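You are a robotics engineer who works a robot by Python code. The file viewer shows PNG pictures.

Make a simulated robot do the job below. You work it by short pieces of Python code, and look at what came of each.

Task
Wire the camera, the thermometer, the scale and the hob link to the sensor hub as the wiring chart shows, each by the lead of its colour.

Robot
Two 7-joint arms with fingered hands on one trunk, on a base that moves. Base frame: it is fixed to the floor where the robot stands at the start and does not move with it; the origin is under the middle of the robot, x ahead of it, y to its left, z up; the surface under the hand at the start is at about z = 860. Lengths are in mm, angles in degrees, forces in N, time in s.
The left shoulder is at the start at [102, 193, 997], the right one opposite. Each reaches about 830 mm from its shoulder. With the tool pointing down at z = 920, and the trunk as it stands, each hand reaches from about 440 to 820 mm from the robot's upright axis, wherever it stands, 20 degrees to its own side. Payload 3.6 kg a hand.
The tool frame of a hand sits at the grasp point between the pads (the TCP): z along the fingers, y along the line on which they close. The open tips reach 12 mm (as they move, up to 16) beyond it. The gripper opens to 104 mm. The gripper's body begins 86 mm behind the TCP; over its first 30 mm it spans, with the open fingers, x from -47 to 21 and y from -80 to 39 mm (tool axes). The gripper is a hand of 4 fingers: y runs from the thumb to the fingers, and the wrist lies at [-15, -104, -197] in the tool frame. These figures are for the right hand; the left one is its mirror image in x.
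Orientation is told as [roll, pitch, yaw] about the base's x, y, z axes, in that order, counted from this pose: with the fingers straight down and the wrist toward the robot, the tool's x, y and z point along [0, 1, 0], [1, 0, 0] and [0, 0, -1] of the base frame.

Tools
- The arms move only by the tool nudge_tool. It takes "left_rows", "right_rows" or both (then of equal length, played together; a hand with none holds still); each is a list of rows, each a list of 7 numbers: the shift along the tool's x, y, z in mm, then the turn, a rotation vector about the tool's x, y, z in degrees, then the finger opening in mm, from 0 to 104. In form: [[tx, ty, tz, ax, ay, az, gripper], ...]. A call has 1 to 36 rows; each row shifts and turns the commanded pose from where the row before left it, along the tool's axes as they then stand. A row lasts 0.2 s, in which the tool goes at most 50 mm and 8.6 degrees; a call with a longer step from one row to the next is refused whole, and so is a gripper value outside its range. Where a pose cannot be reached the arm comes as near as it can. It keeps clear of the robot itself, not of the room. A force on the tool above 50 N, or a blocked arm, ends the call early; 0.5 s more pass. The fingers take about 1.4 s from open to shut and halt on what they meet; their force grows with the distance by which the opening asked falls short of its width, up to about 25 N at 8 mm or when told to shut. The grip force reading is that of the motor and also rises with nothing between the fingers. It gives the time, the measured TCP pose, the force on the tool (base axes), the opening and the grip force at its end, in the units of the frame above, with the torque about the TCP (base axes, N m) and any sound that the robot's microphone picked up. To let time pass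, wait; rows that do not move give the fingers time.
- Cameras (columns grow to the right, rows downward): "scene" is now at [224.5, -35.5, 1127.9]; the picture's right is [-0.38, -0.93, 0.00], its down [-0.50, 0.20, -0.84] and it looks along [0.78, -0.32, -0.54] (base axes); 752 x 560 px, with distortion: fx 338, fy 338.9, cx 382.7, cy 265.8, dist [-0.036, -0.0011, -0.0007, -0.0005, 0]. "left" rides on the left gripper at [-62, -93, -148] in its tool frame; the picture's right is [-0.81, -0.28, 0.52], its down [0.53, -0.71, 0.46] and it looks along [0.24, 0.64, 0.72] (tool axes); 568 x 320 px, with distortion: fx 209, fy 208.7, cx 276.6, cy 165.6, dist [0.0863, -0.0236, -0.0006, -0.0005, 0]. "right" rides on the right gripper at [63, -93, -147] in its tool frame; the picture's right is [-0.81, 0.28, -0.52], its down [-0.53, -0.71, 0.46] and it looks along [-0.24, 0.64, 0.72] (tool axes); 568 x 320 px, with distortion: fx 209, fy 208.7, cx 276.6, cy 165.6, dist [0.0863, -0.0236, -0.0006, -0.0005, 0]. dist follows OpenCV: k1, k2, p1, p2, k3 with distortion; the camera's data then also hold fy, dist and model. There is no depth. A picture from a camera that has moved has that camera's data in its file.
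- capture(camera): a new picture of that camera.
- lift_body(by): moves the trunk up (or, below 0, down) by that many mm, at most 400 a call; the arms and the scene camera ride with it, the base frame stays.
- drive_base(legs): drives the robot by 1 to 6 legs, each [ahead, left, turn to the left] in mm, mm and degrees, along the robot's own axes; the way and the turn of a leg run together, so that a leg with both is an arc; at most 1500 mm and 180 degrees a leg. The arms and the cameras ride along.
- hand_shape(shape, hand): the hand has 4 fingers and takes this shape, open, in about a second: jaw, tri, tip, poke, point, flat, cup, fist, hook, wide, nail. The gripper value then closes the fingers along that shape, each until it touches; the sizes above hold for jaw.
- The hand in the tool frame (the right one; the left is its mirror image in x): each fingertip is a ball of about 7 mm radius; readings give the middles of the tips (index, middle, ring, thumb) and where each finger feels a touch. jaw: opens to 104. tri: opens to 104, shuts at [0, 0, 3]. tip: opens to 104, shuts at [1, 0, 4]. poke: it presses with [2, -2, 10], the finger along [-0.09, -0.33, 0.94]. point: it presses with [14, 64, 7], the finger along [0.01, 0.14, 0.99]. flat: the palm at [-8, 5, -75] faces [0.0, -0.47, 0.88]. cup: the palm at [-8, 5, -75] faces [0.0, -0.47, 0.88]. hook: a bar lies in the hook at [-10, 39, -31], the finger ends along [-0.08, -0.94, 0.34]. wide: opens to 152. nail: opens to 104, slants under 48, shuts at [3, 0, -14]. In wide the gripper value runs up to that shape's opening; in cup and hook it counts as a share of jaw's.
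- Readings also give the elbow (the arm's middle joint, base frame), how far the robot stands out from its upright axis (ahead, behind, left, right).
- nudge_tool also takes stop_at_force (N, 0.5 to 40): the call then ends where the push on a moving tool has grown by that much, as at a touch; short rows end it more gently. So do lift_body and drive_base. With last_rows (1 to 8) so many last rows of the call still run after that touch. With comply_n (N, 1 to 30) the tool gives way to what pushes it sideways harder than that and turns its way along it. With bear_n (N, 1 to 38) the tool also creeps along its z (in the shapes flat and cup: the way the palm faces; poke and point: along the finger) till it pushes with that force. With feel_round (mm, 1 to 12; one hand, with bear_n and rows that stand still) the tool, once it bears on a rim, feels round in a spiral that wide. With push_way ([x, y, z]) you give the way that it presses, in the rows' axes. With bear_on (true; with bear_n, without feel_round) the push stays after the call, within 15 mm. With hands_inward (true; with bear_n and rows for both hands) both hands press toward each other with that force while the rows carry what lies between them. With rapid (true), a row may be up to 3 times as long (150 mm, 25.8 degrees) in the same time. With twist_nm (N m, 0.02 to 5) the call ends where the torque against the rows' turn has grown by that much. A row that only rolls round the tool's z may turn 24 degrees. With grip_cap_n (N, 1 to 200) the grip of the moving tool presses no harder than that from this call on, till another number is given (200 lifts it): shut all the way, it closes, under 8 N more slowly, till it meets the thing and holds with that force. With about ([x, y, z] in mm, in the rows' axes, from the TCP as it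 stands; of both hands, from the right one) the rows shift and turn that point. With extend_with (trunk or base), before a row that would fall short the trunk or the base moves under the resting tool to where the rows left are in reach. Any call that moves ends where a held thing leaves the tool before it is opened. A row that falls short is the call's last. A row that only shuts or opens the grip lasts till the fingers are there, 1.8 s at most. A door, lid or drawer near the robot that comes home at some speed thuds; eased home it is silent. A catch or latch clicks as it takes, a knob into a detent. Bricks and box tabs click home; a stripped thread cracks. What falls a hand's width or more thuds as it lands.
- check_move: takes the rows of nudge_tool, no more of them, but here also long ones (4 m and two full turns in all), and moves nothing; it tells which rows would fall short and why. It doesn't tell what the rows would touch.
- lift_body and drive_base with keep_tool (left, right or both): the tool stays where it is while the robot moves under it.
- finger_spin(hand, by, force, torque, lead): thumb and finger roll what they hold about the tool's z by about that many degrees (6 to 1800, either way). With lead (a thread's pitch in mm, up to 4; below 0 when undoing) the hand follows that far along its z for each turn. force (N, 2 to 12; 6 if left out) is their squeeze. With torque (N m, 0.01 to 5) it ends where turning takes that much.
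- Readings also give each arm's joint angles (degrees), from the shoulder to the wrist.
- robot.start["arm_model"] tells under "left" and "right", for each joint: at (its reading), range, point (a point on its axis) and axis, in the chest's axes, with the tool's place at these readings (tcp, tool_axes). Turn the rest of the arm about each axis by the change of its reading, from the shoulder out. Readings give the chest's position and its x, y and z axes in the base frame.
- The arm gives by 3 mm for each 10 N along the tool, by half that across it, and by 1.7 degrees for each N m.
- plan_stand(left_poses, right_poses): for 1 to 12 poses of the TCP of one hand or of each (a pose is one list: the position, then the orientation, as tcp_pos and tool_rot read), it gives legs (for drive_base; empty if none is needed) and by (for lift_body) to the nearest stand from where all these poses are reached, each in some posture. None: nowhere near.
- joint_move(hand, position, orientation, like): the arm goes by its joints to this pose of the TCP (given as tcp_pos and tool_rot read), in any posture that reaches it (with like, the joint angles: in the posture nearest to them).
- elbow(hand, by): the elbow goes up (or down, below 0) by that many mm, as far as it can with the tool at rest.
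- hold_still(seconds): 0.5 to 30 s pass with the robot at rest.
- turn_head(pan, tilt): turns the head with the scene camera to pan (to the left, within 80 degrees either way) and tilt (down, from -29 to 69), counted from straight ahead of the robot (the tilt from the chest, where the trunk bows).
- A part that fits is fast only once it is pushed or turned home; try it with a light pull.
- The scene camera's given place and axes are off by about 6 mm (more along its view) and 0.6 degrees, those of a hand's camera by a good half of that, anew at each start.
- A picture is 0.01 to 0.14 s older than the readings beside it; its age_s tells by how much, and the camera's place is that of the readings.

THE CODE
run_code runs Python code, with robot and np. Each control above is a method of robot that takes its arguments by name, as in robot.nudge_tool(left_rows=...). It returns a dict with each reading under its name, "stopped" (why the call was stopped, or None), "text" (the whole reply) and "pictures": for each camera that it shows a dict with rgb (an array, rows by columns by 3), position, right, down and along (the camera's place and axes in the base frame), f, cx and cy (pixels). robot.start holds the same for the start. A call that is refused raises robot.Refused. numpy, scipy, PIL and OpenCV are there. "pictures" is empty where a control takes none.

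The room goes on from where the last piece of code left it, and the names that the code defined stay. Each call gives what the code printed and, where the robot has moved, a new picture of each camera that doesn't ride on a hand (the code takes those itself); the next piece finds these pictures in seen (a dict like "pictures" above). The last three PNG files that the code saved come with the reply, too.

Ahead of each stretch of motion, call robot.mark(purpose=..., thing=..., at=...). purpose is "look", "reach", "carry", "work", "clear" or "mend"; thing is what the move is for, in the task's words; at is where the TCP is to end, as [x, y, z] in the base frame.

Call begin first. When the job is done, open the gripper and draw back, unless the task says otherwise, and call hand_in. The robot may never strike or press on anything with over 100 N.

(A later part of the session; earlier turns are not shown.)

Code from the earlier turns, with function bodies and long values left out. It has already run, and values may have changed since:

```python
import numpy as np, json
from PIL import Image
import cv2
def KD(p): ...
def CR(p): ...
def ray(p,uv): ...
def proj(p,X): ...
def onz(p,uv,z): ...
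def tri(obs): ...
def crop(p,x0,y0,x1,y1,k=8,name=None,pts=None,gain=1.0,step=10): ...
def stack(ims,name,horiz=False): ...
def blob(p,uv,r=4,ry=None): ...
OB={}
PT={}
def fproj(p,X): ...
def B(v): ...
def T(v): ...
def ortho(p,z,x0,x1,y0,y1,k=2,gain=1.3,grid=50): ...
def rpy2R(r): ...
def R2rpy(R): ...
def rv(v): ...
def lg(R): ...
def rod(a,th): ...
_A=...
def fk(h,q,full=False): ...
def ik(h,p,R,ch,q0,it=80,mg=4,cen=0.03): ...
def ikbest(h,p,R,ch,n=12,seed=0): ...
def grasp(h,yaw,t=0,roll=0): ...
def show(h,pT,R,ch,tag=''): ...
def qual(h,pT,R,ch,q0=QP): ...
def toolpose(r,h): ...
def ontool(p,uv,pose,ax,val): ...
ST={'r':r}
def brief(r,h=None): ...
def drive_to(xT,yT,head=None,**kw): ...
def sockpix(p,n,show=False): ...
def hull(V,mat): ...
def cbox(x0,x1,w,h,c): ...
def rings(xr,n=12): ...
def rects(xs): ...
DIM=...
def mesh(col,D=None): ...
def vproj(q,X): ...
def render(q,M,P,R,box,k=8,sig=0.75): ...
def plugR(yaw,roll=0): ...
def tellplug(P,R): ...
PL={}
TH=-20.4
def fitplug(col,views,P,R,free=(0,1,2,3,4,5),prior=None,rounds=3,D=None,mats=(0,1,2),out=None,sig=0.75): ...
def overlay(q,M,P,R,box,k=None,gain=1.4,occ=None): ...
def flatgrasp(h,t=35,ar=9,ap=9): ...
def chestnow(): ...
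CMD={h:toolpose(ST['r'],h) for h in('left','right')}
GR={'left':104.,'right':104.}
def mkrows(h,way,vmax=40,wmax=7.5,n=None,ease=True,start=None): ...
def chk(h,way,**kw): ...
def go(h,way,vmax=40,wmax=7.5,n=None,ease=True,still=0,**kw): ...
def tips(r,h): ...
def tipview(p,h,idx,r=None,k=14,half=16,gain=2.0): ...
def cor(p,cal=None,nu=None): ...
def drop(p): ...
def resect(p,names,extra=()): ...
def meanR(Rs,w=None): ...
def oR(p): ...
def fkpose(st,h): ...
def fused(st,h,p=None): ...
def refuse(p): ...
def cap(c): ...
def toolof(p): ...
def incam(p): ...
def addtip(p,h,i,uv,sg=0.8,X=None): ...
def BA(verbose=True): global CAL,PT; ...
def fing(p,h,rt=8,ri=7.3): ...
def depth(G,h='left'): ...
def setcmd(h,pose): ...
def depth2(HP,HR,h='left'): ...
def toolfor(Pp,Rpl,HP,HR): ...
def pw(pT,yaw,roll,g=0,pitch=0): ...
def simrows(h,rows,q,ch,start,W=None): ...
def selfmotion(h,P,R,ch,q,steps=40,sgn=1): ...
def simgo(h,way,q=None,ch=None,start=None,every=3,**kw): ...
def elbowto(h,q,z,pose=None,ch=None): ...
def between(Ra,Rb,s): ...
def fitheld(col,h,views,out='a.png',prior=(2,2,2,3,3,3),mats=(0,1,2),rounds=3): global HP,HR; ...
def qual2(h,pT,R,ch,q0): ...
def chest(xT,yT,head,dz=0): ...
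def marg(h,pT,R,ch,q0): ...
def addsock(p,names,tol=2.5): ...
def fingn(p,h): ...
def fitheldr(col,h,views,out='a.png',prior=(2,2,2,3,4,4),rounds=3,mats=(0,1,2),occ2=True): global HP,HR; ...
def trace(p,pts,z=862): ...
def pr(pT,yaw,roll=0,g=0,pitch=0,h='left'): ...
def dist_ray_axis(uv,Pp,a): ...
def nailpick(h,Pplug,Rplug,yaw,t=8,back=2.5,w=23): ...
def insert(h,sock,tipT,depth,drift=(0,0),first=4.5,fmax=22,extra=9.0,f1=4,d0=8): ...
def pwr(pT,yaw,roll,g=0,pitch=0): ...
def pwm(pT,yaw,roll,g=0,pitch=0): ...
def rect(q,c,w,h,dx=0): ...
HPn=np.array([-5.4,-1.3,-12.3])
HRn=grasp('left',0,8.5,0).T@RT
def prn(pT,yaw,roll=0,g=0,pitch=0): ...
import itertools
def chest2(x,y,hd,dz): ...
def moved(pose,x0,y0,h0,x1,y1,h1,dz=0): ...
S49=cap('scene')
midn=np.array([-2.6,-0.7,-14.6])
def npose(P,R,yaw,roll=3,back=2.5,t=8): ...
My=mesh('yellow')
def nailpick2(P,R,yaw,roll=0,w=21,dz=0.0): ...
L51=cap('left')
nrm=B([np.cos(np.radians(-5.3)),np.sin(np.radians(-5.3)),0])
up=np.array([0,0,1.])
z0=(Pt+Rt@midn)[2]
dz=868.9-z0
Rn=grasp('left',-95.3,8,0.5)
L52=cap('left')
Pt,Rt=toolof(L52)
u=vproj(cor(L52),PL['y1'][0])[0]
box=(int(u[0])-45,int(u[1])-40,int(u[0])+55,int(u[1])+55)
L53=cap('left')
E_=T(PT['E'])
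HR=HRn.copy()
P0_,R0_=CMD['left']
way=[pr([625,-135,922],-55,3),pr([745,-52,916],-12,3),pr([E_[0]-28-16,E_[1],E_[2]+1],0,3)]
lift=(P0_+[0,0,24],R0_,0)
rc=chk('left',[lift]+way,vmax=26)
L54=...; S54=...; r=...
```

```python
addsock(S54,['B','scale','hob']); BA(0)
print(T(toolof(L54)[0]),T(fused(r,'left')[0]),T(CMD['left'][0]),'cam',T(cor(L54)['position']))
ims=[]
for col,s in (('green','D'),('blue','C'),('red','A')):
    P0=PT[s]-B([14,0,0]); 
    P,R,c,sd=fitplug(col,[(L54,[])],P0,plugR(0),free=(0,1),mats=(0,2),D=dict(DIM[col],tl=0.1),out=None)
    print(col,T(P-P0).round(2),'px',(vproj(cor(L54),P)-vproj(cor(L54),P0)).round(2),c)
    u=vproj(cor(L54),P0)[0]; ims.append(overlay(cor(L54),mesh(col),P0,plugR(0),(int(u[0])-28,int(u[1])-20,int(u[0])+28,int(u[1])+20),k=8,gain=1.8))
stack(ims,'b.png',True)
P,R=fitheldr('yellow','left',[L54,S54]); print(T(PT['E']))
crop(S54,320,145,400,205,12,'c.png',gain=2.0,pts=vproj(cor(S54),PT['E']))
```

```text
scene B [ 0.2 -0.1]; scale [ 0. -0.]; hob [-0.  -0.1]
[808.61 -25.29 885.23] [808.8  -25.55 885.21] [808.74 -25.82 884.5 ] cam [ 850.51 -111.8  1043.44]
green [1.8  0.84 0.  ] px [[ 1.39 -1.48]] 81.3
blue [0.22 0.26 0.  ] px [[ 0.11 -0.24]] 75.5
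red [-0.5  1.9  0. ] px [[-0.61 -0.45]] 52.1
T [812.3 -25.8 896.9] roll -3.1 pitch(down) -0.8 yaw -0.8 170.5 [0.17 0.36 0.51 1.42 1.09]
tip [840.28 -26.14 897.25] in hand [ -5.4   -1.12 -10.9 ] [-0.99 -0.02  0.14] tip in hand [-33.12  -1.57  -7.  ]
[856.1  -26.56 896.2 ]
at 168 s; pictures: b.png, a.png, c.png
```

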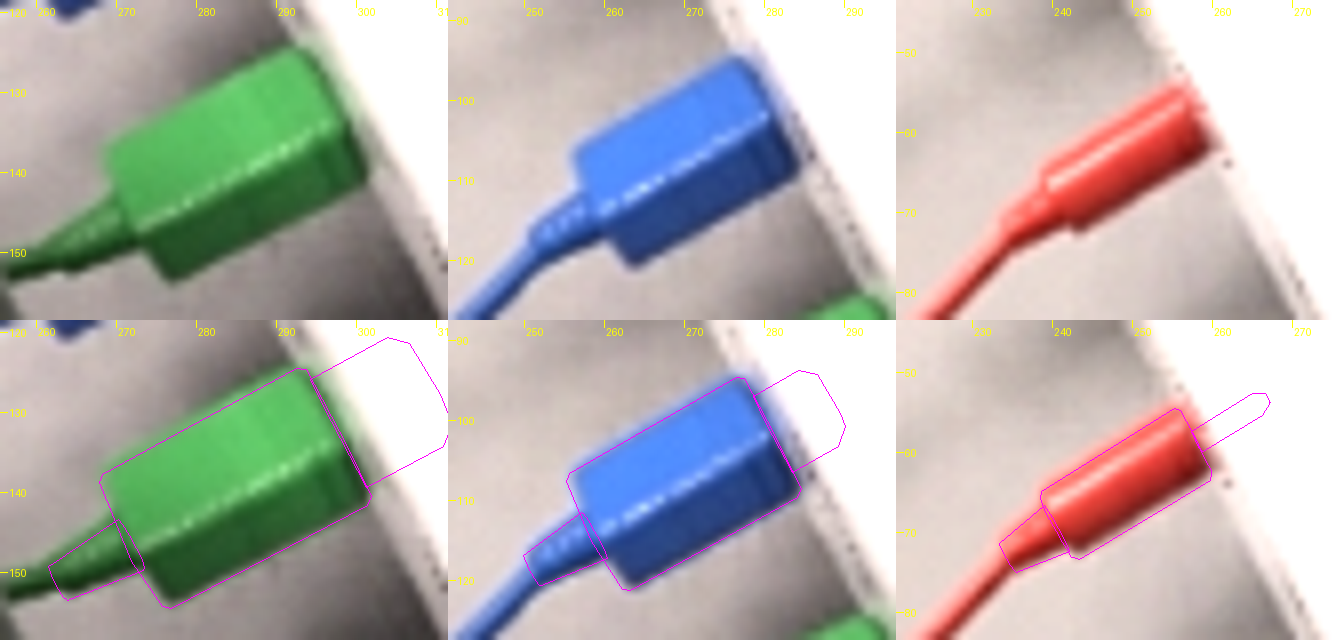

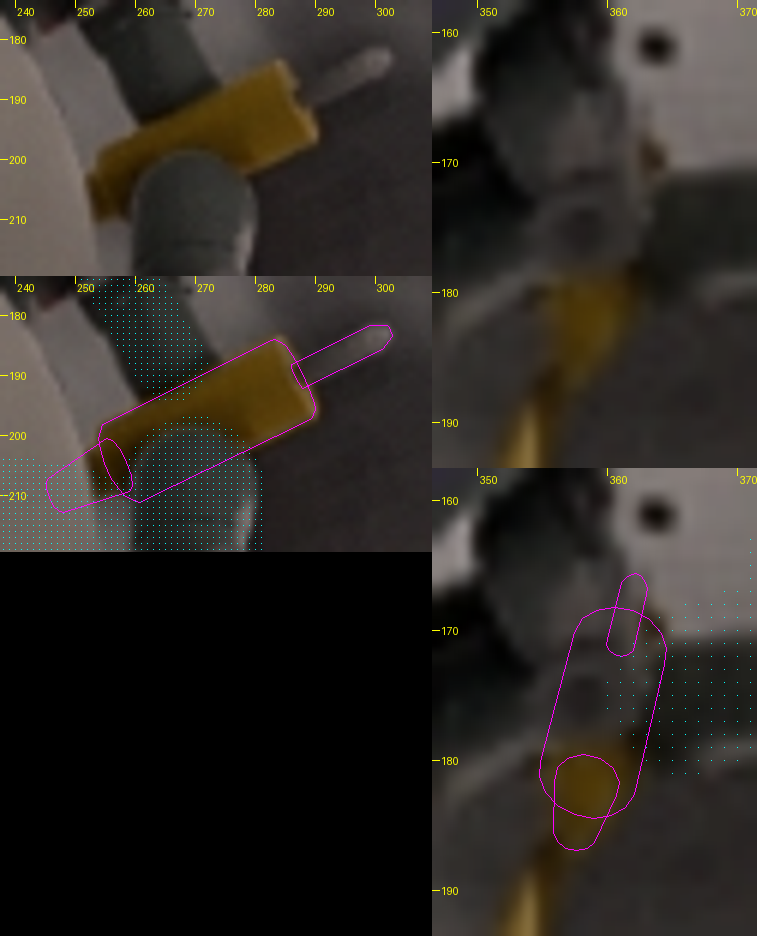

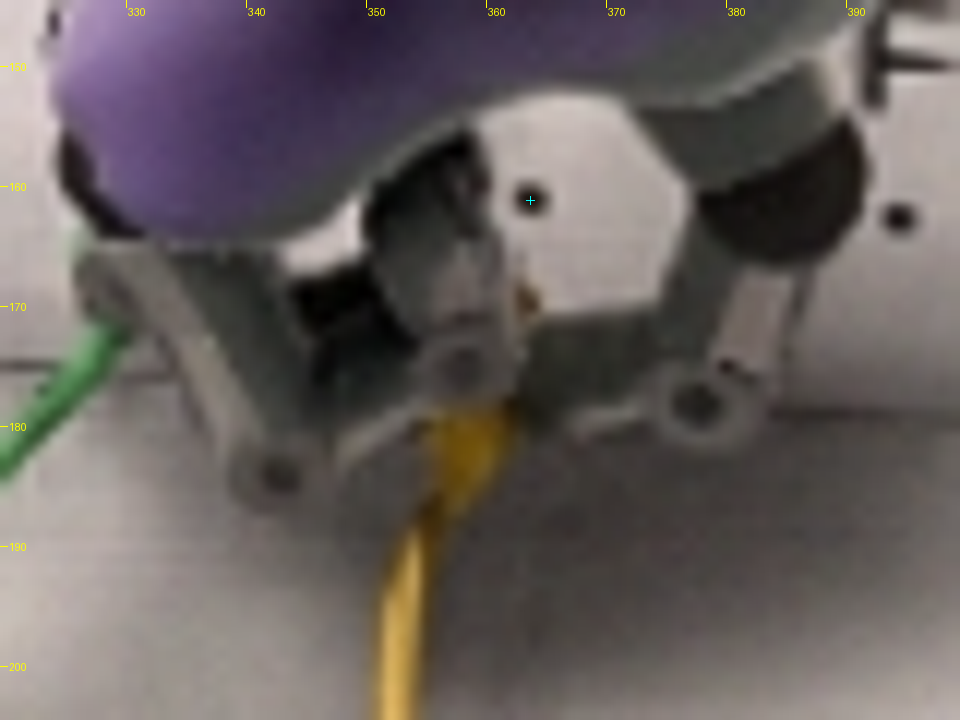

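```python
addsock(S54,['F'],tol=1.5); 
g=S54['rgb'].astype(float).mean(2); w=np.clip(np.median(g[156:167,367:372])-g[158:166,361:368]-8,0,None); yy,xx=np.mgrid[158:166,361:368]
uvE=np.array([(w*xx).sum()/w.sum(),(w*yy).sum()/w.sum()]); print(uvE,vproj(cor(S54),PT['E']))
OB['E']=[o for o in OB['E'] if o[0] is not S54]+[(S54,uvE)]; BA(0)
def ray(p,uv,dist):
    q=cor(p); x=cv2.undistortPoints(np.array([[uv]],float),np.array([[q['f'],0,q['cx']],[0,q['fy'],q['cy']],[0,0,1]]),np.array(q['dist']))[0,0]
    return q['position']+CR(q)@np.r_[x,1]*dist
def pocc(p,a,b,rpx): return (ray(p,a,400),ray(p,b,400),(rpx-1)*400/p['f'])
occS=[pocc(S54,(355,160),(357.5,173.5),5.2),pocc(S54,(366,174.8),(380,175),4.2),pocc(S54,(345,176),(353,174),5)]
Pt,Rt=toolof(L54)
occL=fingn(L54,'left')[1:3]+[(a,b,4) for a,b,_ in fingn(L54,'left')[:1]]+[(Pt+Rt@[0,-46,-55],Pt+Rt@[0,-55,-85],20)]
HP=np.array([-5.75,-1.75,-11.85])
P,R,c,sd=fitplug('yellow',[(L54,occL),(S54,occS)],Pt+Rt@HP,Rt@HR,free=(0,1,2,4,5),prior=(2,1.5,1.5,3,3,3),out='a.png')
print(tellplug(P,R),c,sd,'tip',T(P+R@[28,0,0]),'in hand',Rt.T@(P-Pt),Rt.T@R[:,0],T(PT['E']))
```

```text
scene F: rejected [13.13  2.94]
[363.28 161.76] [[363.73 161.2 ]]
T [812.5 -26.4 897.8] roll -3.1 pitch(down) -0.9 yaw -0.6 137.4 [0.14 0.25 0.34 1.25 0.99] tip [840.46 -26.71 898.25] in hand [ -5.71  -1.81 -11.78] [-0.99 -0.01  0.14] [856.09 -26.56 896.2 ]
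at 168 s; pictures: a.png
```

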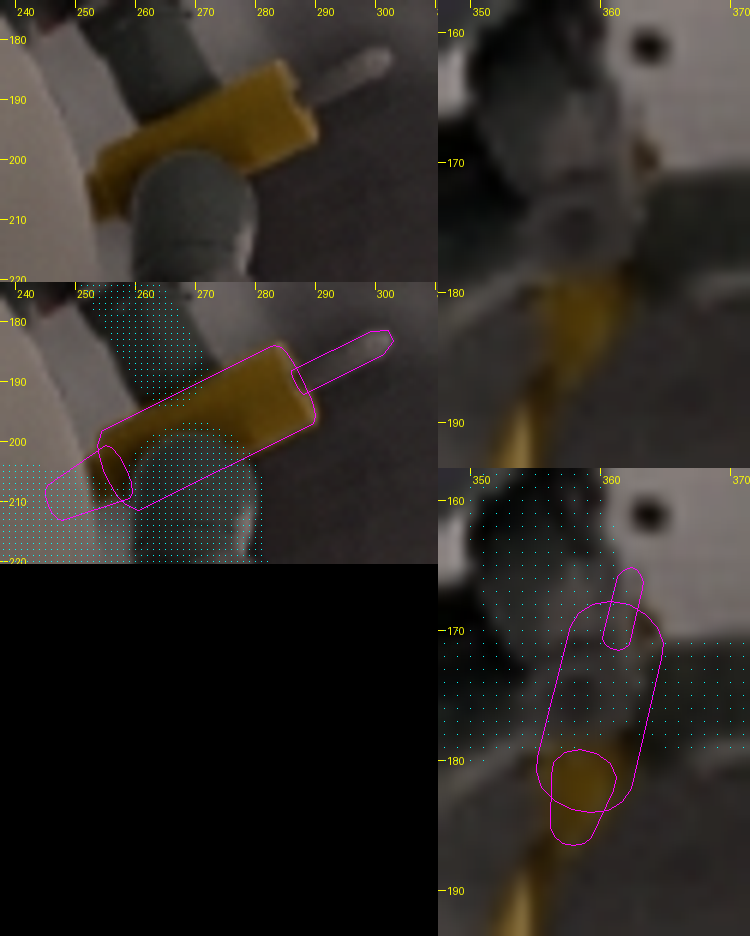

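```python
OB['E']=[o for o in OB['E'] if o[0] is not S54]; BA(0)
HP,HR=Rt.T@(P-Pt),Rt.T@R
setcmd('left',toolof(L54))
robot.mark(purpose='work',thing='yellow lead into hub socket E',at=(CMD['left'][0]+B([31,0,-2])).tolist())
r=insert('left','E',np.array([840.2,-26.95,898.1]),14,drift=(-2.6,-1.0),f1=5)
L55=cap('left'); S55=cap('scene')
print(T(toolof(L55)[0]))
stack([crop(L55,240,150,330,230,8,gain=2.0),crop(S55,330,140,400,200,10,gain=2.0,pts=vproj(cor(S55),PT['E']))],'a.png',True)
```

```text
t 168.4 stopped None
left T [820.  -25.1 882.8] rpy [-8.9, 3.1, 69.7] F [0.6 0.4 0.1] M [0.01 0.   0.01] w 4.8 g 25.3
   q [124.8, 2.1, -106.6, 51.5, 74.5, -99.6, 140.7] elbow [ 561.   70. 1127.] tips [[-3.8, 8.4, -13.5], [8.3, -1.9, -58.1], [25.1, -3.8, -65.4], [-3.0, -12.1, -16.0]]
  > left_touch: [[-3.1, 4.9, -13.6], -, -, [-2.4, -6.8, -14.6]]
  > left joints allow a turn about the tool's z of: [120.0, -20.0]
   rows 2 err [-0.55 -0.16 -0.53] [-0.02 -0.16 -0.03]
t 169.8 stopped None
left T [828.3 -25.1 881.6] rpy [-8.5, 3.1, 69.6] F [-2.7 -0.6  0.9] M [ 0.03 -0.06 -0.03] w 4.7 g 25.2
   q [124.1, 0.1, -106.6, 46.4, 74.2, -99.0, 137.6] elbow [ 559.   58. 1125.] tips [[-3.8, 8.4, -13.5], [8.3, -1.9, -58.1], [25.1, -3.8, -65.4], [-2.0, -12.1, -15.9]]
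  > left_touch: [[-2.7, 3.8, -12.1], -, -, [-1.8, -7.7, -15.2]]
  > left joints allow a turn about the tool's z of: [120.0, -10.0]
   rows 5 err [-0.73 -0.15 -1.73] [-0.02  0.24 -0.15]
t 172.3 stopped None
left T [842.7 -27.6 882.5] rpy [-8.6, 3.1, 69.9] F [-18.8   2.1   2.9] M [-0.03 -0.26  0.12] w 5.0 g 24.9
   q [120.6, -4.6, -100.1, 34.4, 66.6, -99.3, 130.7] elbow [ 560.   34. 1108.] tips [[-3.8, 8.4, -13.5], [8.3, -1.9, -58.1], [25.1, -3.8, -65.4], [-0.6, -11.3, -16.0]]
  > left_touch: [[-3.2, 4.6, -12.5], -, -, [0.3, -6.2, -16.2]]
  > left joints allow a turn about the tool's z of: [120.0, 0.0]
  > heard: snap
   rows 10 err [-4.84 -0.1   0.17] [-0.02  0.14  0.16]
[842.99 -26.8  882.5 ]
at 172 s; pictures: scene, a.png
```

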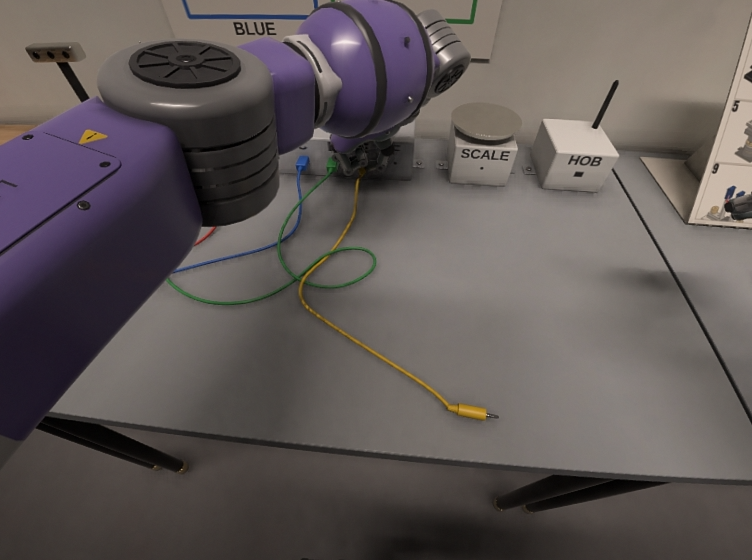

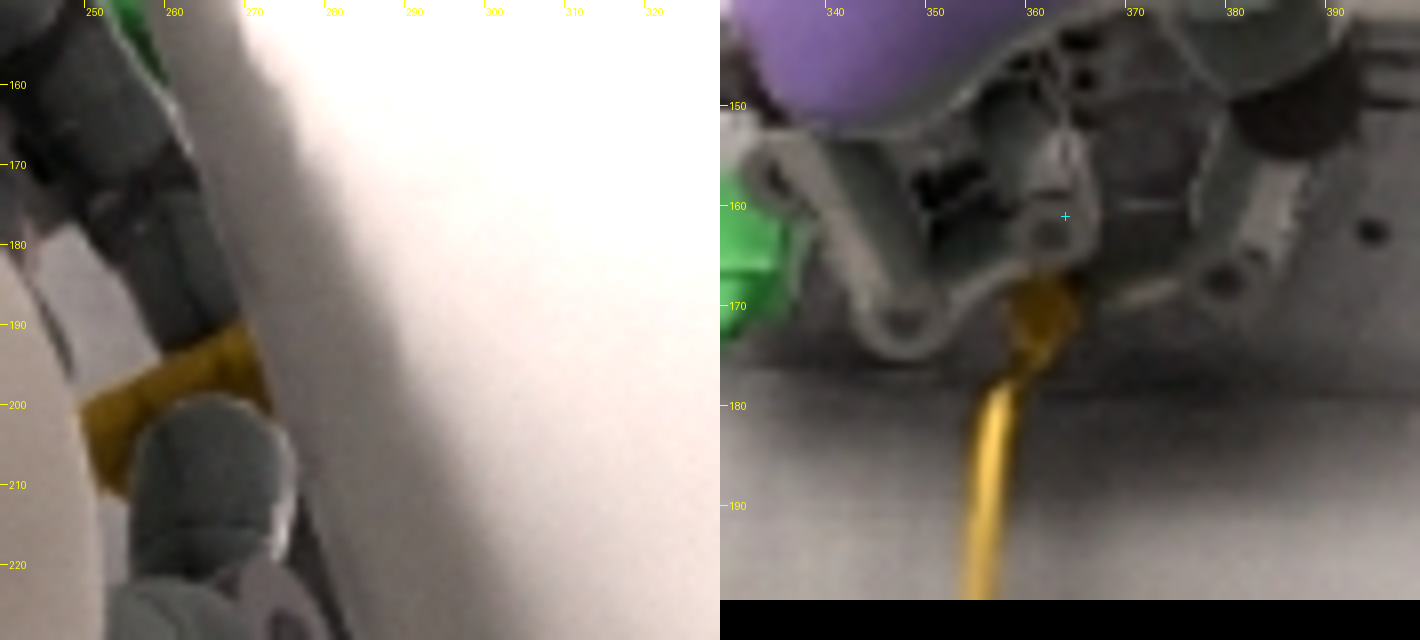

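```python
P0_,R0_=CMD['left']
robot.mark(purpose='work',thing='yellow lead in hub socket E: light test pull',at=(P0_+B([-10.5,2.3,0.8])).tolist())
r=go('left',[(P0_+B([-10.5,2.3,0.8]),R0_,0)],vmax=3.5,ease=False,still=2)
S56=cap('scene'); addsock(S56,['scale','hob']); BA(0)
P,R,c,sd=fitplug('yellow',[(S56,[])],PL['y2'][0]+B([-3,0,0]),PL['y2'][1],free=(0,1,5),prior=(5,5,.5,3,3,5),out='a.png'); PL['y2']=(P,R); print(tellplug(P,R),c)
pick2=npose(*PL['y2'],-93,roll=0)
HPn2=HP.copy()
insS=prn([848,-223.4,896],0,8); preS=prn([812,-223.4,897],0,8)
res=[]
for d,y in itertools.product([80,100,120,140],[-110,-150,-190,-230,-270]):
    ch=chest2(d,y,0.6,116); m1=marg('left',T(pick2[0]),pick2[1],ch,[127,9,-109,132,46,-86,128]); res.append((d,y,round(m1[0]),round(m1[1]),m1[2].round()))
for a in res: print(a)
```

```text
t 173.6 stopped None
left T [838.5 -25.  882. ] rpy [-8.7, 3.1, 69.7] F [ 6.2 -2.3  3. ] M [ 0.01  0.13 -0.03] w 4.9 g 25.1
   q [121.0, -1.8, -99.6, 40.3, 66.4, -100.4, 133.4] elbow [ 560.   48. 1109.] tips [[-3.8, 8.4, -13.5], [8.3, -1.9, -58.1], [25.1, -3.8, -65.4], [-1.7, -11.7, -16.3]]
  > left_mean force: [4.78, -3.61, 2.29]
  > left_touch: [[-2.9, 3.6, -12.8], -, -, [-1.8, -7.2, -15.2]]
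  > right_mean force: [0.02, 0.41, -0.17]
  > left joints allow a turn about the tool's z of: [120.0, -10.0]
   rows 6 err [ 1.49  0.21 -1.13] [-0.02  0.04 -0.04]
scene scale [-0. -0.]; hob [-0.1 -0.1]
T [ 471.1 -183.6  865.7] roll 0.1 pitch(down) -1.9 yaw -96.8 212.9
(80, -110, 15, 1060, array([112.,  16., -97., 129.,  40., -95., 112.]))
(80, -150, 9, 1055, array([111.,  24., -96., 135.,  38., -94., 109.]))
(80, -190, 5, 1049, array([108.,  33., -94., 139.,  36., -93., 105.]))
(80, -230, -1, 0, array([111.,  41., -95., 139.,  40., -86., 100.]))
(80, -270, -1, 0, array([111.,  50., -94., 140.,  43., -80.,  92.]))
(100, -110, 12, 1052, array([111.,  14., -97., 132.,  39., -99., 114.]))
(100, -150, 6, 1047, array([109.,  23., -96., 138.,  37., -98., 111.]))
(100, -190, 1, 1043, array([107.,  32., -95., 143.,  35., -96., 107.]))
(100, -230, -1, 0, array([ 116.,   39., -100.,  141.,   42.,  -86.,  105.]))
(100, -270, -1, 0, array([115.,  49., -99., 141.,  45., -79.,  96.]))
(120, -110, 10, 1041, array([ 109.,   13.,  -96.,  134.,   38., -103.,  116.]))
(120, -150, 3, 1036, array([ 107.,   21.,  -96.,  141.,   36., -102.,  113.]))
(120, -190, -1, 0, array([ 115.,   28., -101.,  142.,   40.,  -95.,  114.]))
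(120, -230, -1, 0, array([ 120.,   36., -105.,  142.,   45.,  -86.,  110.]))
(120, -270, -1, 0, array([ 121.,   47., -105.,  142.,   47.,  -78.,  100.]))
(140, -110, 7, 1027, array([ 106.,   11.,  -96.,  137.,   36., -108.,  117.]))
(140, -150, -1, 0, array([ 127.,    9., -108.,  132.,   54.,  -91.,  127.]))
(140, -190, -1, 0, array([ 133.,   14., -112.,  132.,   59.,  -83.,  122.]))
(140, -230, -1, 0, array([ 131.,   25., -111.,  132.,   61.,  -80.,  111.]))
(140, -270, -1, 0, array([ 126.,   44., -110.,  143.,   50.,  -77.,  104.]))
at 174 s; pictures: scene, a.png
```

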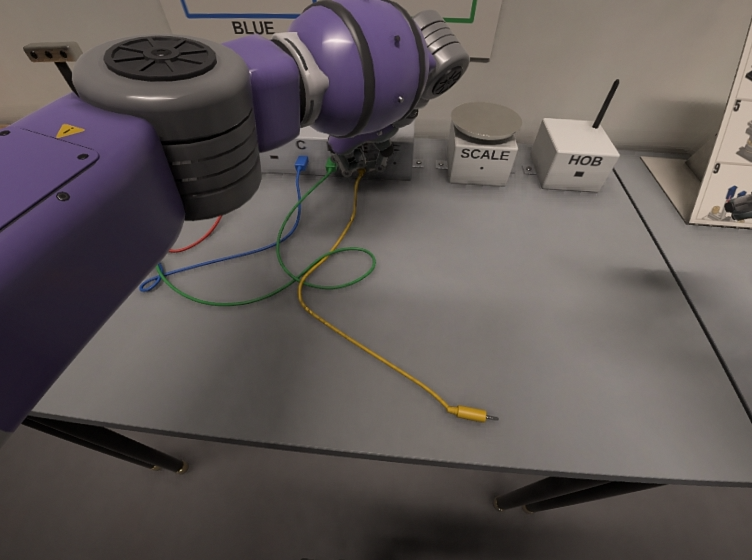

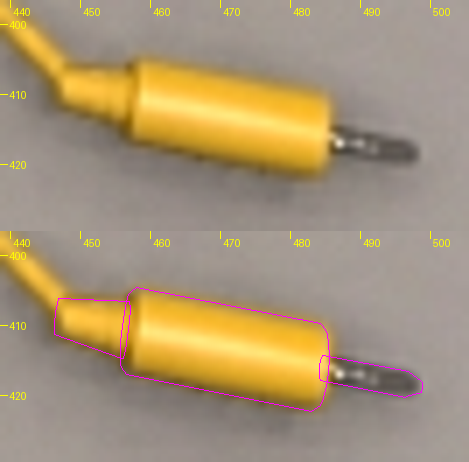

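```python
pick2=npose(*PL['y2'],-96.8,roll=0); insS=prn([850,-223.4,896],0,4)
res=[]
for hd,d,y in itertools.product([-20,-30,-40,-50,-60],[20,50,80,110,140],[-220,-180,-140,-100,-60,-20]):
    ch=chest2(d,y,hd,116)
    m2=marg('left',T(insS[0]),insS[1],ch,[121,0,-100,35,66,-99,130])
    if m2[0]<4: continue
    m1=marg('left',T(pick2[0]),pick2[1],ch,[127,20,-109,132,46,-86,128]); res.append((hd,d,y,round(m1[0]),round(m1[1]),round(m2[0]),round(m2[1]),m1[2].round(),m2[2].round()))
for a in sorted(res,key=lambda a:-min(a[3],a[5]))[:12]: print(a)
```

```text
(-20, 140, -220, -1, 0, 6, 1083, array([ 128.,   46., -109.,  132.,   70.,  -84.,  103.]), array([ 115.,   14.,  -79.,   42.,   49., -109.,  135.]))
(-20, 140, -180, -1, 0, 10, 1092, array([ 132.,   27., -114.,  132.,   69.,  -90.,  123.]), array([ 116.,    2.,  -79.,   24.,   47., -105.,  130.]))
(-30, 80, -220, -1, 0, 13, 1097, array([109.,  83., -92., 142.,  56., -73.,  88.]), array([117.,  15., -78.,  15.,  46., -98., 121.]))
(-30, 110, -220, -1, 0, 6, 1083, array([112.,  80., -95., 143.,  59., -76.,  90.]), array([ 114.,   29.,  -78.,   46.,   50., -109.,  134.]))
(-30, 110, -180, -1, 0, 8, 1088, array([ 129.,   55., -113.,  142.,   58.,  -88.,  116.]), array([ 116.,   19.,  -78.,   33.,   49., -107.,  132.]))
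(-40, 50, -220, -1, 0, 17, 1095, array([ 89., 107., -80., 142.,  56., -52.,  82.]), array([117.,  30., -79.,  19.,  47., -98., 120.]))
(-40, 80, -220, -1, 0, 8, 1086, array([ 89., 109., -82., 142.,  60., -48.,  78.]), array([ 114.,   43.,  -78.,   47.,   51., -107.,  132.]))
(-40, 80, -180, -1, 0, 9, 1088, array([109.,  85., -91., 142.,  58., -79.,  95.]), array([ 115.,   34.,  -78.,   37.,   50., -106.,  131.]))
(-40, 80, -140, -1, 0, 8, 1099, array([ 124.,   65., -107.,  141.,   57.,  -91.,  114.]), array([118.,  18., -77.,  10.,  46., -99., 123.]))
(-40, 110, -100, -1, 0, 8, 1091, array([ 123.,   43., -108.,  141.,   59., -104.,  136.]), array([ 116.,   20.,  -77.,   26.,   48., -107.,  133.]))
(-40, 140, -60, -1, 0, 4, 1088, array([ 123.,   28., -109.,  141.,   61., -110.,  150.]), array([ 115.,   17.,  -76.,   29.,   49., -111.,  139.]))
(-50, 50, -220, -1, 0, 11, 1089, array([ 66., 129., -83., 142.,  32., -19., 105.]), array([ 113.,   55.,  -78.,   44.,   52., -104.,  128.]))
at 174 s; pictures: none, as the robot has not moved
```

```python
robot.mark(purpose='clear',thing='yellow lead in hub socket E',at=B([760,-60,945]).tolist())
r=robot.nudge_tool(left_rows=[[0,0,0,0,0,0,21]]); GR['left']=21; brief(r,'left')
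setcmd('left',fused(r,'left')); P0_,R0_=CMD['left']; print(T(P0_+R0_@midn))
L57=cap('left'); S57=cap('scene')
stack([crop(L57,230,140,310,240,7,gain=2.0),crop(S57,320,135,400,195,10,gain=2.0,pts=vproj(cor(S57),PT['E']))],'a.png',True)
```

```text
t 175.9 stopped None
left T [839.1 -28.  883.5] rpy [-8.7, 3.0, 69.5] F [-0.6 -4.4  1.9] M [0.16 0.03 0.01] w 23.9 g 0.1
   q [121.0, -2.6, -99.6, 39.2, 66.3, -100.4, 132.8] elbow [ 560.   44. 1108.] tips [[-1.7, 19.3, -14.5], [10.1, -3.8, -48.5], [24.8, -7.3, -56.7], [-1.9, -17.7, -16.0]]
  > left_mean force: [-0.02, -2.2, 1.1]
  > left_touch: [[-1.7, 44.8, -22.3], -, -, -]
  > right_mean force: [0.02, 0.0, 0.02]
  > left joints allow a turn about the tool's z of: [120.0, -10.0]
[839.27 -28.51 897.82]
at 176 s; pictures: scene, a.png
```

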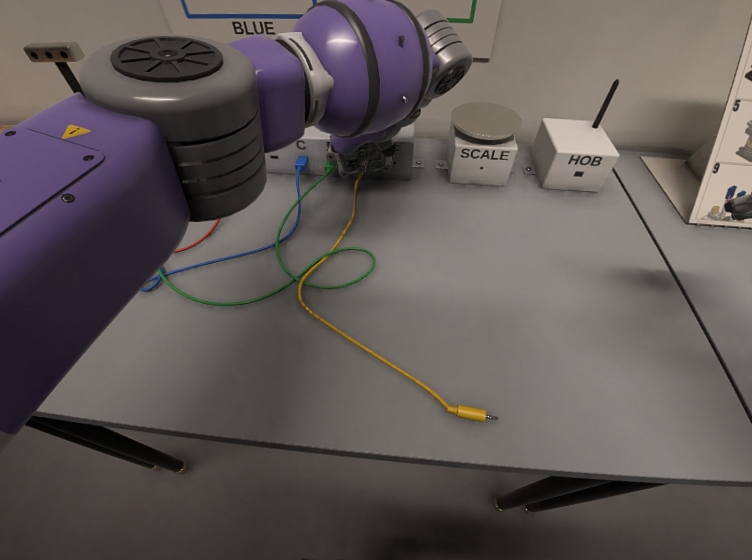

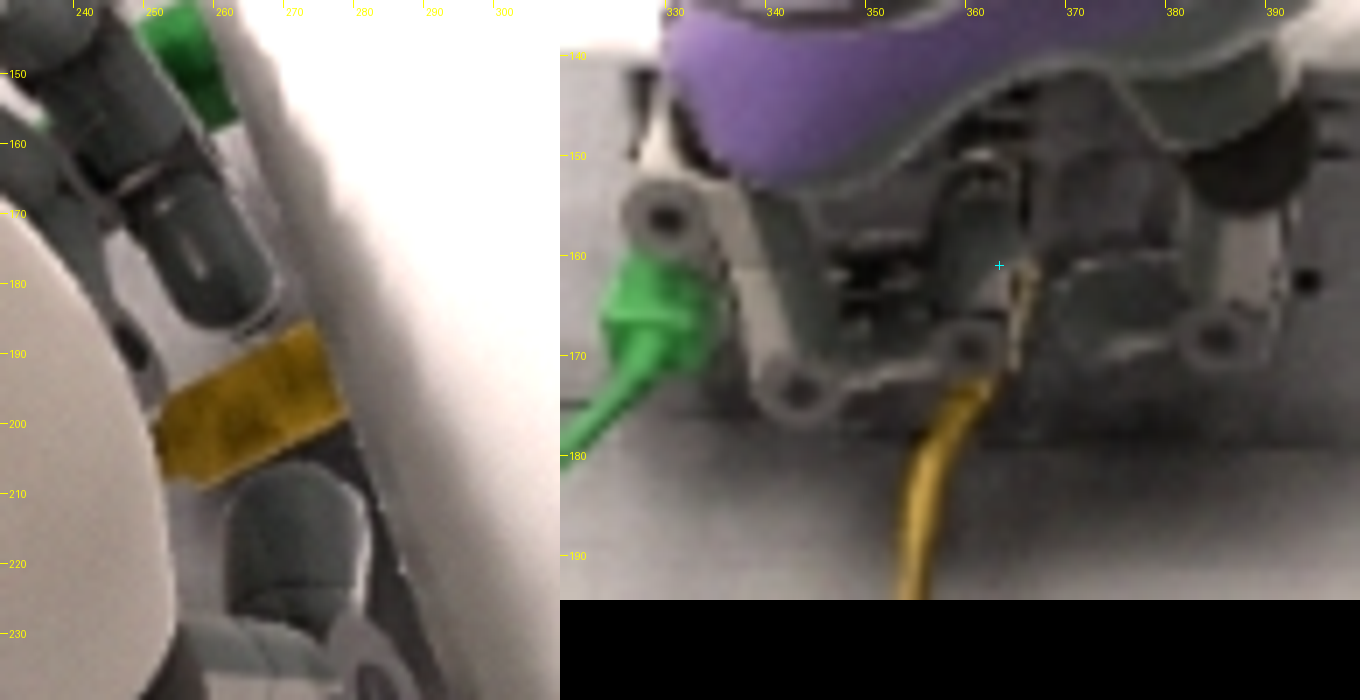

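```python
r=go('left',[(P0_+B([-0.5,-0.4,10]),R0_,21),(P0_+B([-4,-0.6,32]),R0_,21)],vmax=7,ease=False,stop_at_force=7)
S58=cap('scene'); L58=cap('left')
stack([crop(L58,230,100,350,240,5,gain=2.0),crop(S58,290,135,400,195,8,gain=2.0,pts=vproj(cor(S58),PT['E']))],'a.png',True)
```

```text
t 177.7 stopped None
left T [833.4 -25.6 913.2] rpy [-8.7, 3.1, 69.6] F [0.6 1.  0.4] M [-0.02 -0.05  0.  ] w 22.9 g 0.0
   q [123.9, 0.2, -97.6, 44.8, 66.9, -104.1, 134.0] elbow [ 566.   62. 1127.] tips [[-2.1, 17.9, -13.6], [8.6, -3.8, -47.0], [24.8, -7.3, -56.7], [-1.8, -18.6, -15.7]]
  > left joints allow a turn about the tool's z of: [130.0, -10.0]
   rows 5 err [-1.51  3.56 -1.78] [-0.17 -0.01  0.1 ]
at 178 s; pictures: scene, a.png
```

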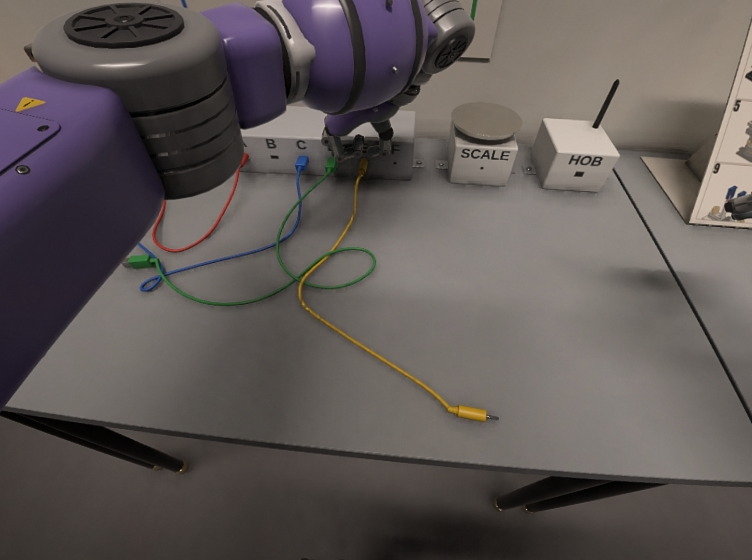

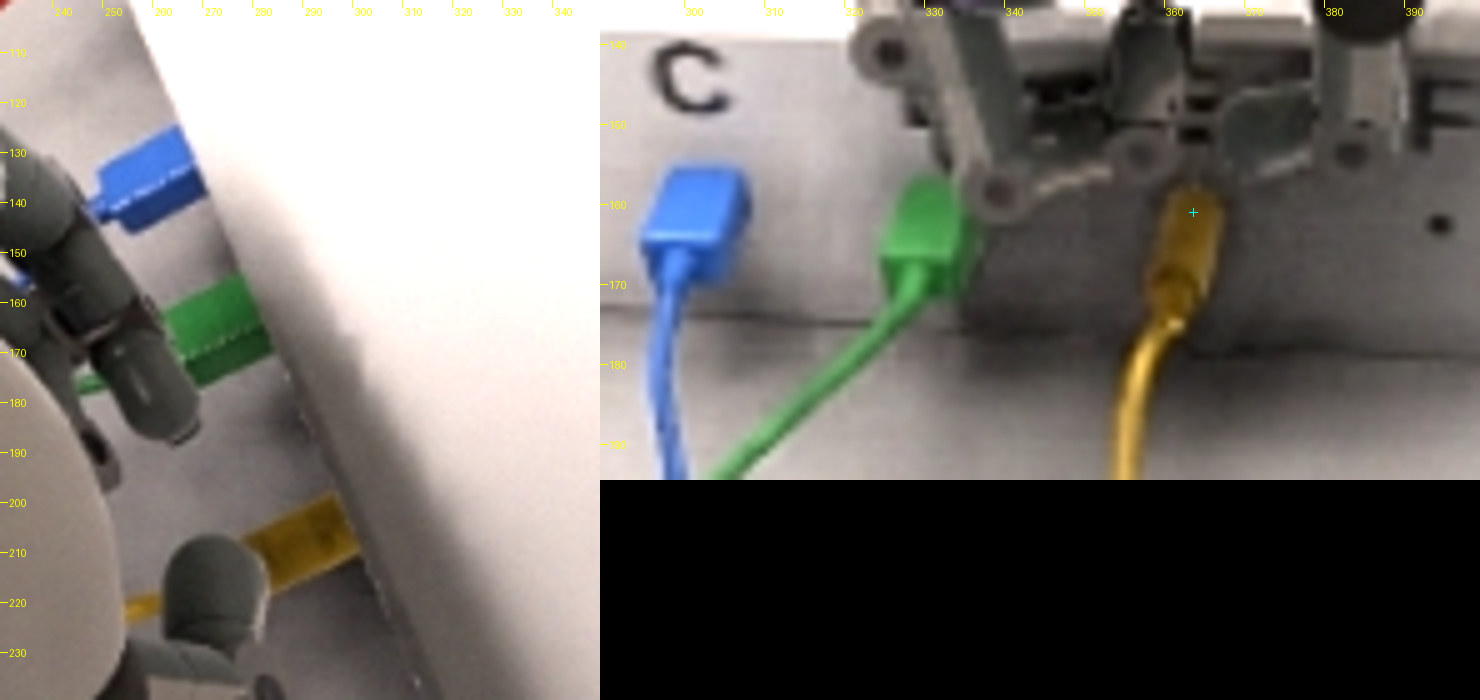

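```python
addsock(S58,['B','F','scale','hob']); BA(0)
for S in (S49,S58):
    P,R,c,sd=fitplug('green',[(S,[] if S is S49 else [pocc(S,(338,150),(340,159),4.5)])],PT['D']-B([14,0,0]),plugR(0),free=(0,1,5),mats=(0,2),D=dict(DIM['green'],tl=0.1),prior=(2,2,2,3,3,3)); print(tellplug(P,R))
setcmd('left',fused(ST['r'],'left')); ql=np.array(ST['r']['left_joint angles']); GR['left']=21
x0,y0=T([*ST['r']['robot x, y, heading'][:2],0])[:2]; h0=ST['r']['robot x, y, heading'][2]-TH; print(x0,y0,h0)
d,y=106,-108; ch=chest2(d,y,h0,116); st=moved(CMD['left'],x0,y0,h0,d,y,h0)
Pg,Rn=npose(*PL['y2'],-96.8,roll=0)
way=[prn([640,-95,950],-42,2,23),(Pg+B([14,8,48]),between(st[1],Rn,.97),23),(Pg+[0,0,17],Rn,23),(Pg,Rn,23)]
q=simgo('left',way,ql,ch,st,0)
hold=prn([670,-205,918],-42,3)
q1=simgo('left',[(Pg+[0,0,24],Rn,0),hold],q,ch,(Pg,Rn),0)
for (d2,y2_,h2) in [(170,-302,0),(160,-265,-10),(145,-200,-20),(138,-230,-20)]:
    qq=q1.copy(); mm=99
    for s_ in np.linspace(0,1,21)[1:]:
        c2=chest2(d+(d2-d)*s_,y+(y2_-y)*s_,h0+(h2-h0)*s_,116); qq,ep,er,pts=ik('left',hold[0],hold[1],c2,qq,it=15,cen=0,mg=0); rg=_A['left']['rg']; mm=min(mm,np.minimum(qq-rg[:,0],rg[:,1]-qq).min())
    print((d2,y2_,h2),'keep margin',round(mm),qq.round(),round(pts[3][2]))
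    simgo('left',[prn([755,-221,908],-10,6),prn([812,-223.4,897],0,8),prn([850,-223.4,896],0,8)],qq,c2,hold[:2],0)
```

```text
scene B [ 0.  -0.2]; F [-0.  0.]; scale [-0.1 -0.2]; hob [-0.1 -0.2]
T [843.8  25.5 896.2] roll 0.0 pitch(down) 0.0 yaw -2.2
T [842.3  26.9 896.2] roll 0.0 pitch(down) 0.0 yaw -0.6
170.8798079166388 -112.06454053969351 0.5999999999999979
  min elbow z 1115 max err 0.0 0.0 min margin 9.1 end [ 123.   12. -106.  133.   43.  -88.  121.]
  min elbow z 1128 max err 0.0 0.0 min margin 10.2 end [ 125.   -5.  -96.   75.   63. -100.  129.]
(170, -302, 0) keep margin 12 [ 127.   34.  -98.  120.   61. -102.  135.] 1135
  min elbow z 1107 max err 0.0 0.0 min margin 7.4 end [121.  -2. -96.  37.  66. -98. 130.]
(160, -265, -10) keep margin 10 [ 127.   40.  -98.  123.   63. -105.  141.] 1133
  min elbow z 1110 max err 0.0 0.0 min margin 5.0 end [ 121.   11.  -96.   47.   68. -101.  138.]
(145, -200, -20) keep margin 6 [ 126.   42.  -97.  120.   65. -109.  146.] 1130
  min elbow z 1109 max err 0.0 0.0 min margin 2.9 end [ 121.   15.  -95.   44.   69. -103.  140.]
(138, -230, -20) keep margin 8 [ 127.   48.  -98.  123.   63. -107.  143.] 1131
  min elbow z 1110 max err 0.0 0.0 min margin 4.2 end [ 121.   19.  -96.   47.   69. -102.  140.]
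at 178 s; pictures: none, as the robot has not moved
```

```python
robot.mark(purpose='reach',thing='yellow lead (scale end)',at=Pg.tolist())
r=drive_to(106,-110,TH+0.6); brief(r,'left')
S59=cap('scene'); L59=cap('left')
addsock(S59,['B','F','scale','hob']); addsock(L59,['F','B']); BA(0)
P,R,c,sd=fitplug('yellow',[(S59,[]),(S56,[])],*PL['y2'],free=(0,1,2,5),prior=(5,5,.3,3,3,5),out='a.png'); PL['y2']=(P,R); print(tellplug(P,R),c)
Image.fromarray(L59['rgb']).resize((1136,640),Image.BICUBIC).save('b.png')
```

```text
base T [ 105.1 -109.     0. ] -19.8 stopped None
t 179.2 stopped None
left T [767.9 -23.  914.5] rpy [-8.7, 3.1, 69.6] F [0.3 1.1 0. ] M [0.   0.02 0.01] w 22.9 g 0.0
   q [123.9, 0.1, -97.6, 44.7, 66.9, -104.1, 134.0] elbow [ 496.   63. 1129.] tips [[-2.1, 17.9, -13.6], [8.6, -3.8, -47.0], [24.8, -7.3, -56.7], [-1.8, -18.6, -15.7]]
scene B [-0.1  0.1]; F [0. 0.]; scale [ 0. -0.]; hob [-0.1 -0.1]
left F [-0.7  0.6]; B [-0. -0.]
T [ 471.1 -183.6  865.6] roll 0.1 pitch(down) -1.9 yaw -96.8 410.8
at 179 s; pictures: scene, a.png, b.png
```

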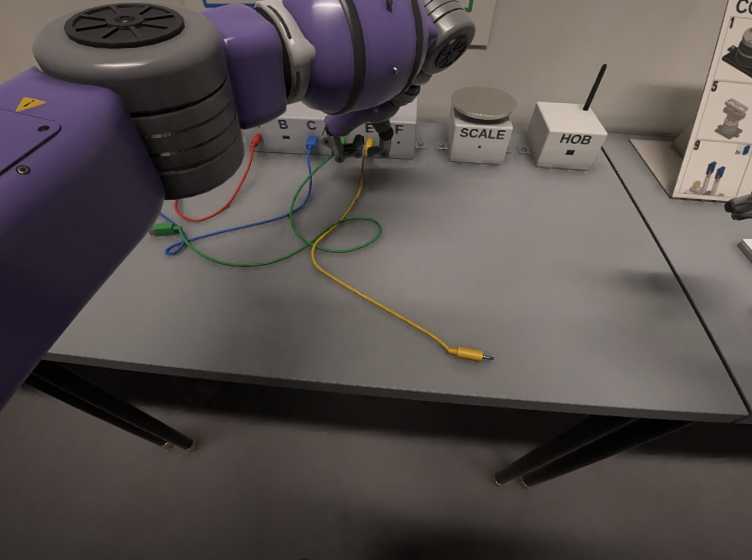

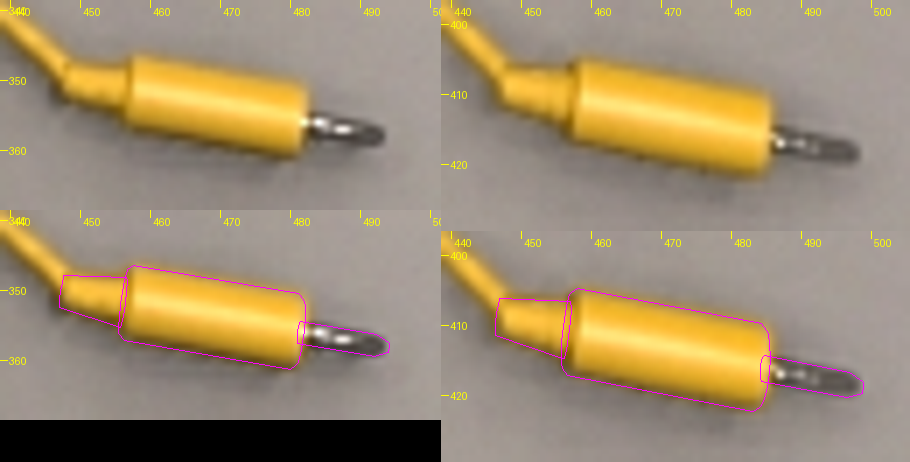

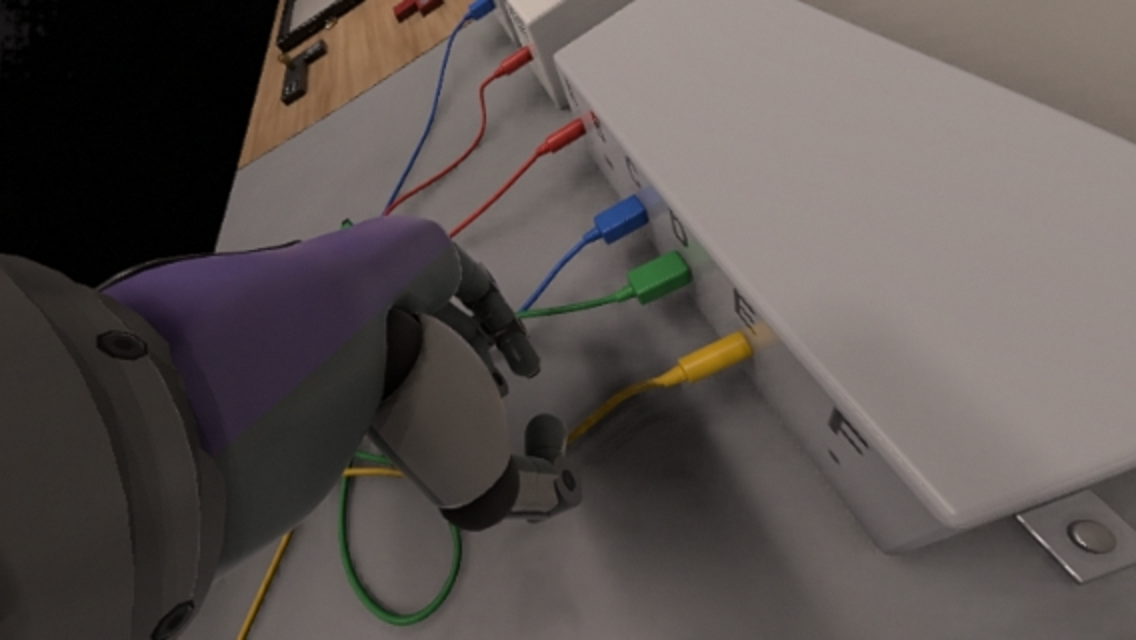

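```python
ims=[]
for col,s in (('green','D'),('blue','C'),('yellow','E')):
    P0=PT[s]-B([14,0,0]); u=vproj(cor(L59),P0)[0]; ims.append(overlay(cor(L59),mesh(col),P0,plugR(0),(int(u[0])-28,int(u[1])-20,int(u[0])+28,int(u[1])+20),k=8,gain=1.8))
stack(ims,'b.png',True)
setcmd('left',toolof(L59))
Pg,Rn=npose(*PL['y2'],-96.8,roll=0)
way=[prn([640,-90,945],-42,2,23),(Pg+B([14,8,48]),between(CMD['left'][1],Rn,.97),23),(Pg+[0,0,17],Rn,23)]
simgo('left',way,every=0); rc=chk('left',way)
if 'every row' in rc['text']:
    r=go('left',way,vmax=36,still=1)
    L60=cap('left'); addsock(L60,['F','scale','hob']); BA(0)
    print(T(toolof(L60)[0]),T(fused(r,'left')[0]),T(CMD['left'][0]))
    u=vproj(cor(L60),PL['y2'][0])[0]; box=(int(u[0])-45,int(u[1])-35,int(u[0])+45,int(u[1])+35)
    overlay(cor(L60),My,*PL['y2'],box,k=7).save('a.png')
```

```text
min elbow z 1127 max err 0.0 0.0 min margin 9.4 end [ 125.   13. -104.  134.   46.  -89.  121.]
17 rows: every row is in reach
left fingertips at the last pose, as now bent (base frame): [[395.0, -343.0, 885.0], [382.0, -319.0, 916.0], [387.0, -302.0, 923.0], [362.0, -326.0, 886.0]]
t 183.3 stopped None
left T [ 471.1 -180.2  870.9] rpy [-8.0, 0.0, -27.0] F [0.1 0.1 0.1] M [-0.01 -0.   -0.06] w 22.9 g 0.1
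   q [126.8, 11.7, -106.4, 133.8, 46.6, -87.0, 123.5] elbow [ 491.  127. 1140.] tips [[-2.1, 17.9, -13.6], [8.6, -3.8, -47.0], [24.8, -7.3, -56.7], [-1.9, -20.1, -15.1]]
  > left joints allow a turn about the tool's z of: [220.0, -60.0]
   rows 18 err [-1.11  0.45  0.32] [-0.   0.   0.2]
left F [-0.5 -0.1]; scale [-0.5 -0.2]
[ 471.33 -180.84  870.71] [ 471.29 -181.11  870.65] [ 472.17 -180.66  870.58]
at 183 s; pictures: scene, b.png, a.png
```

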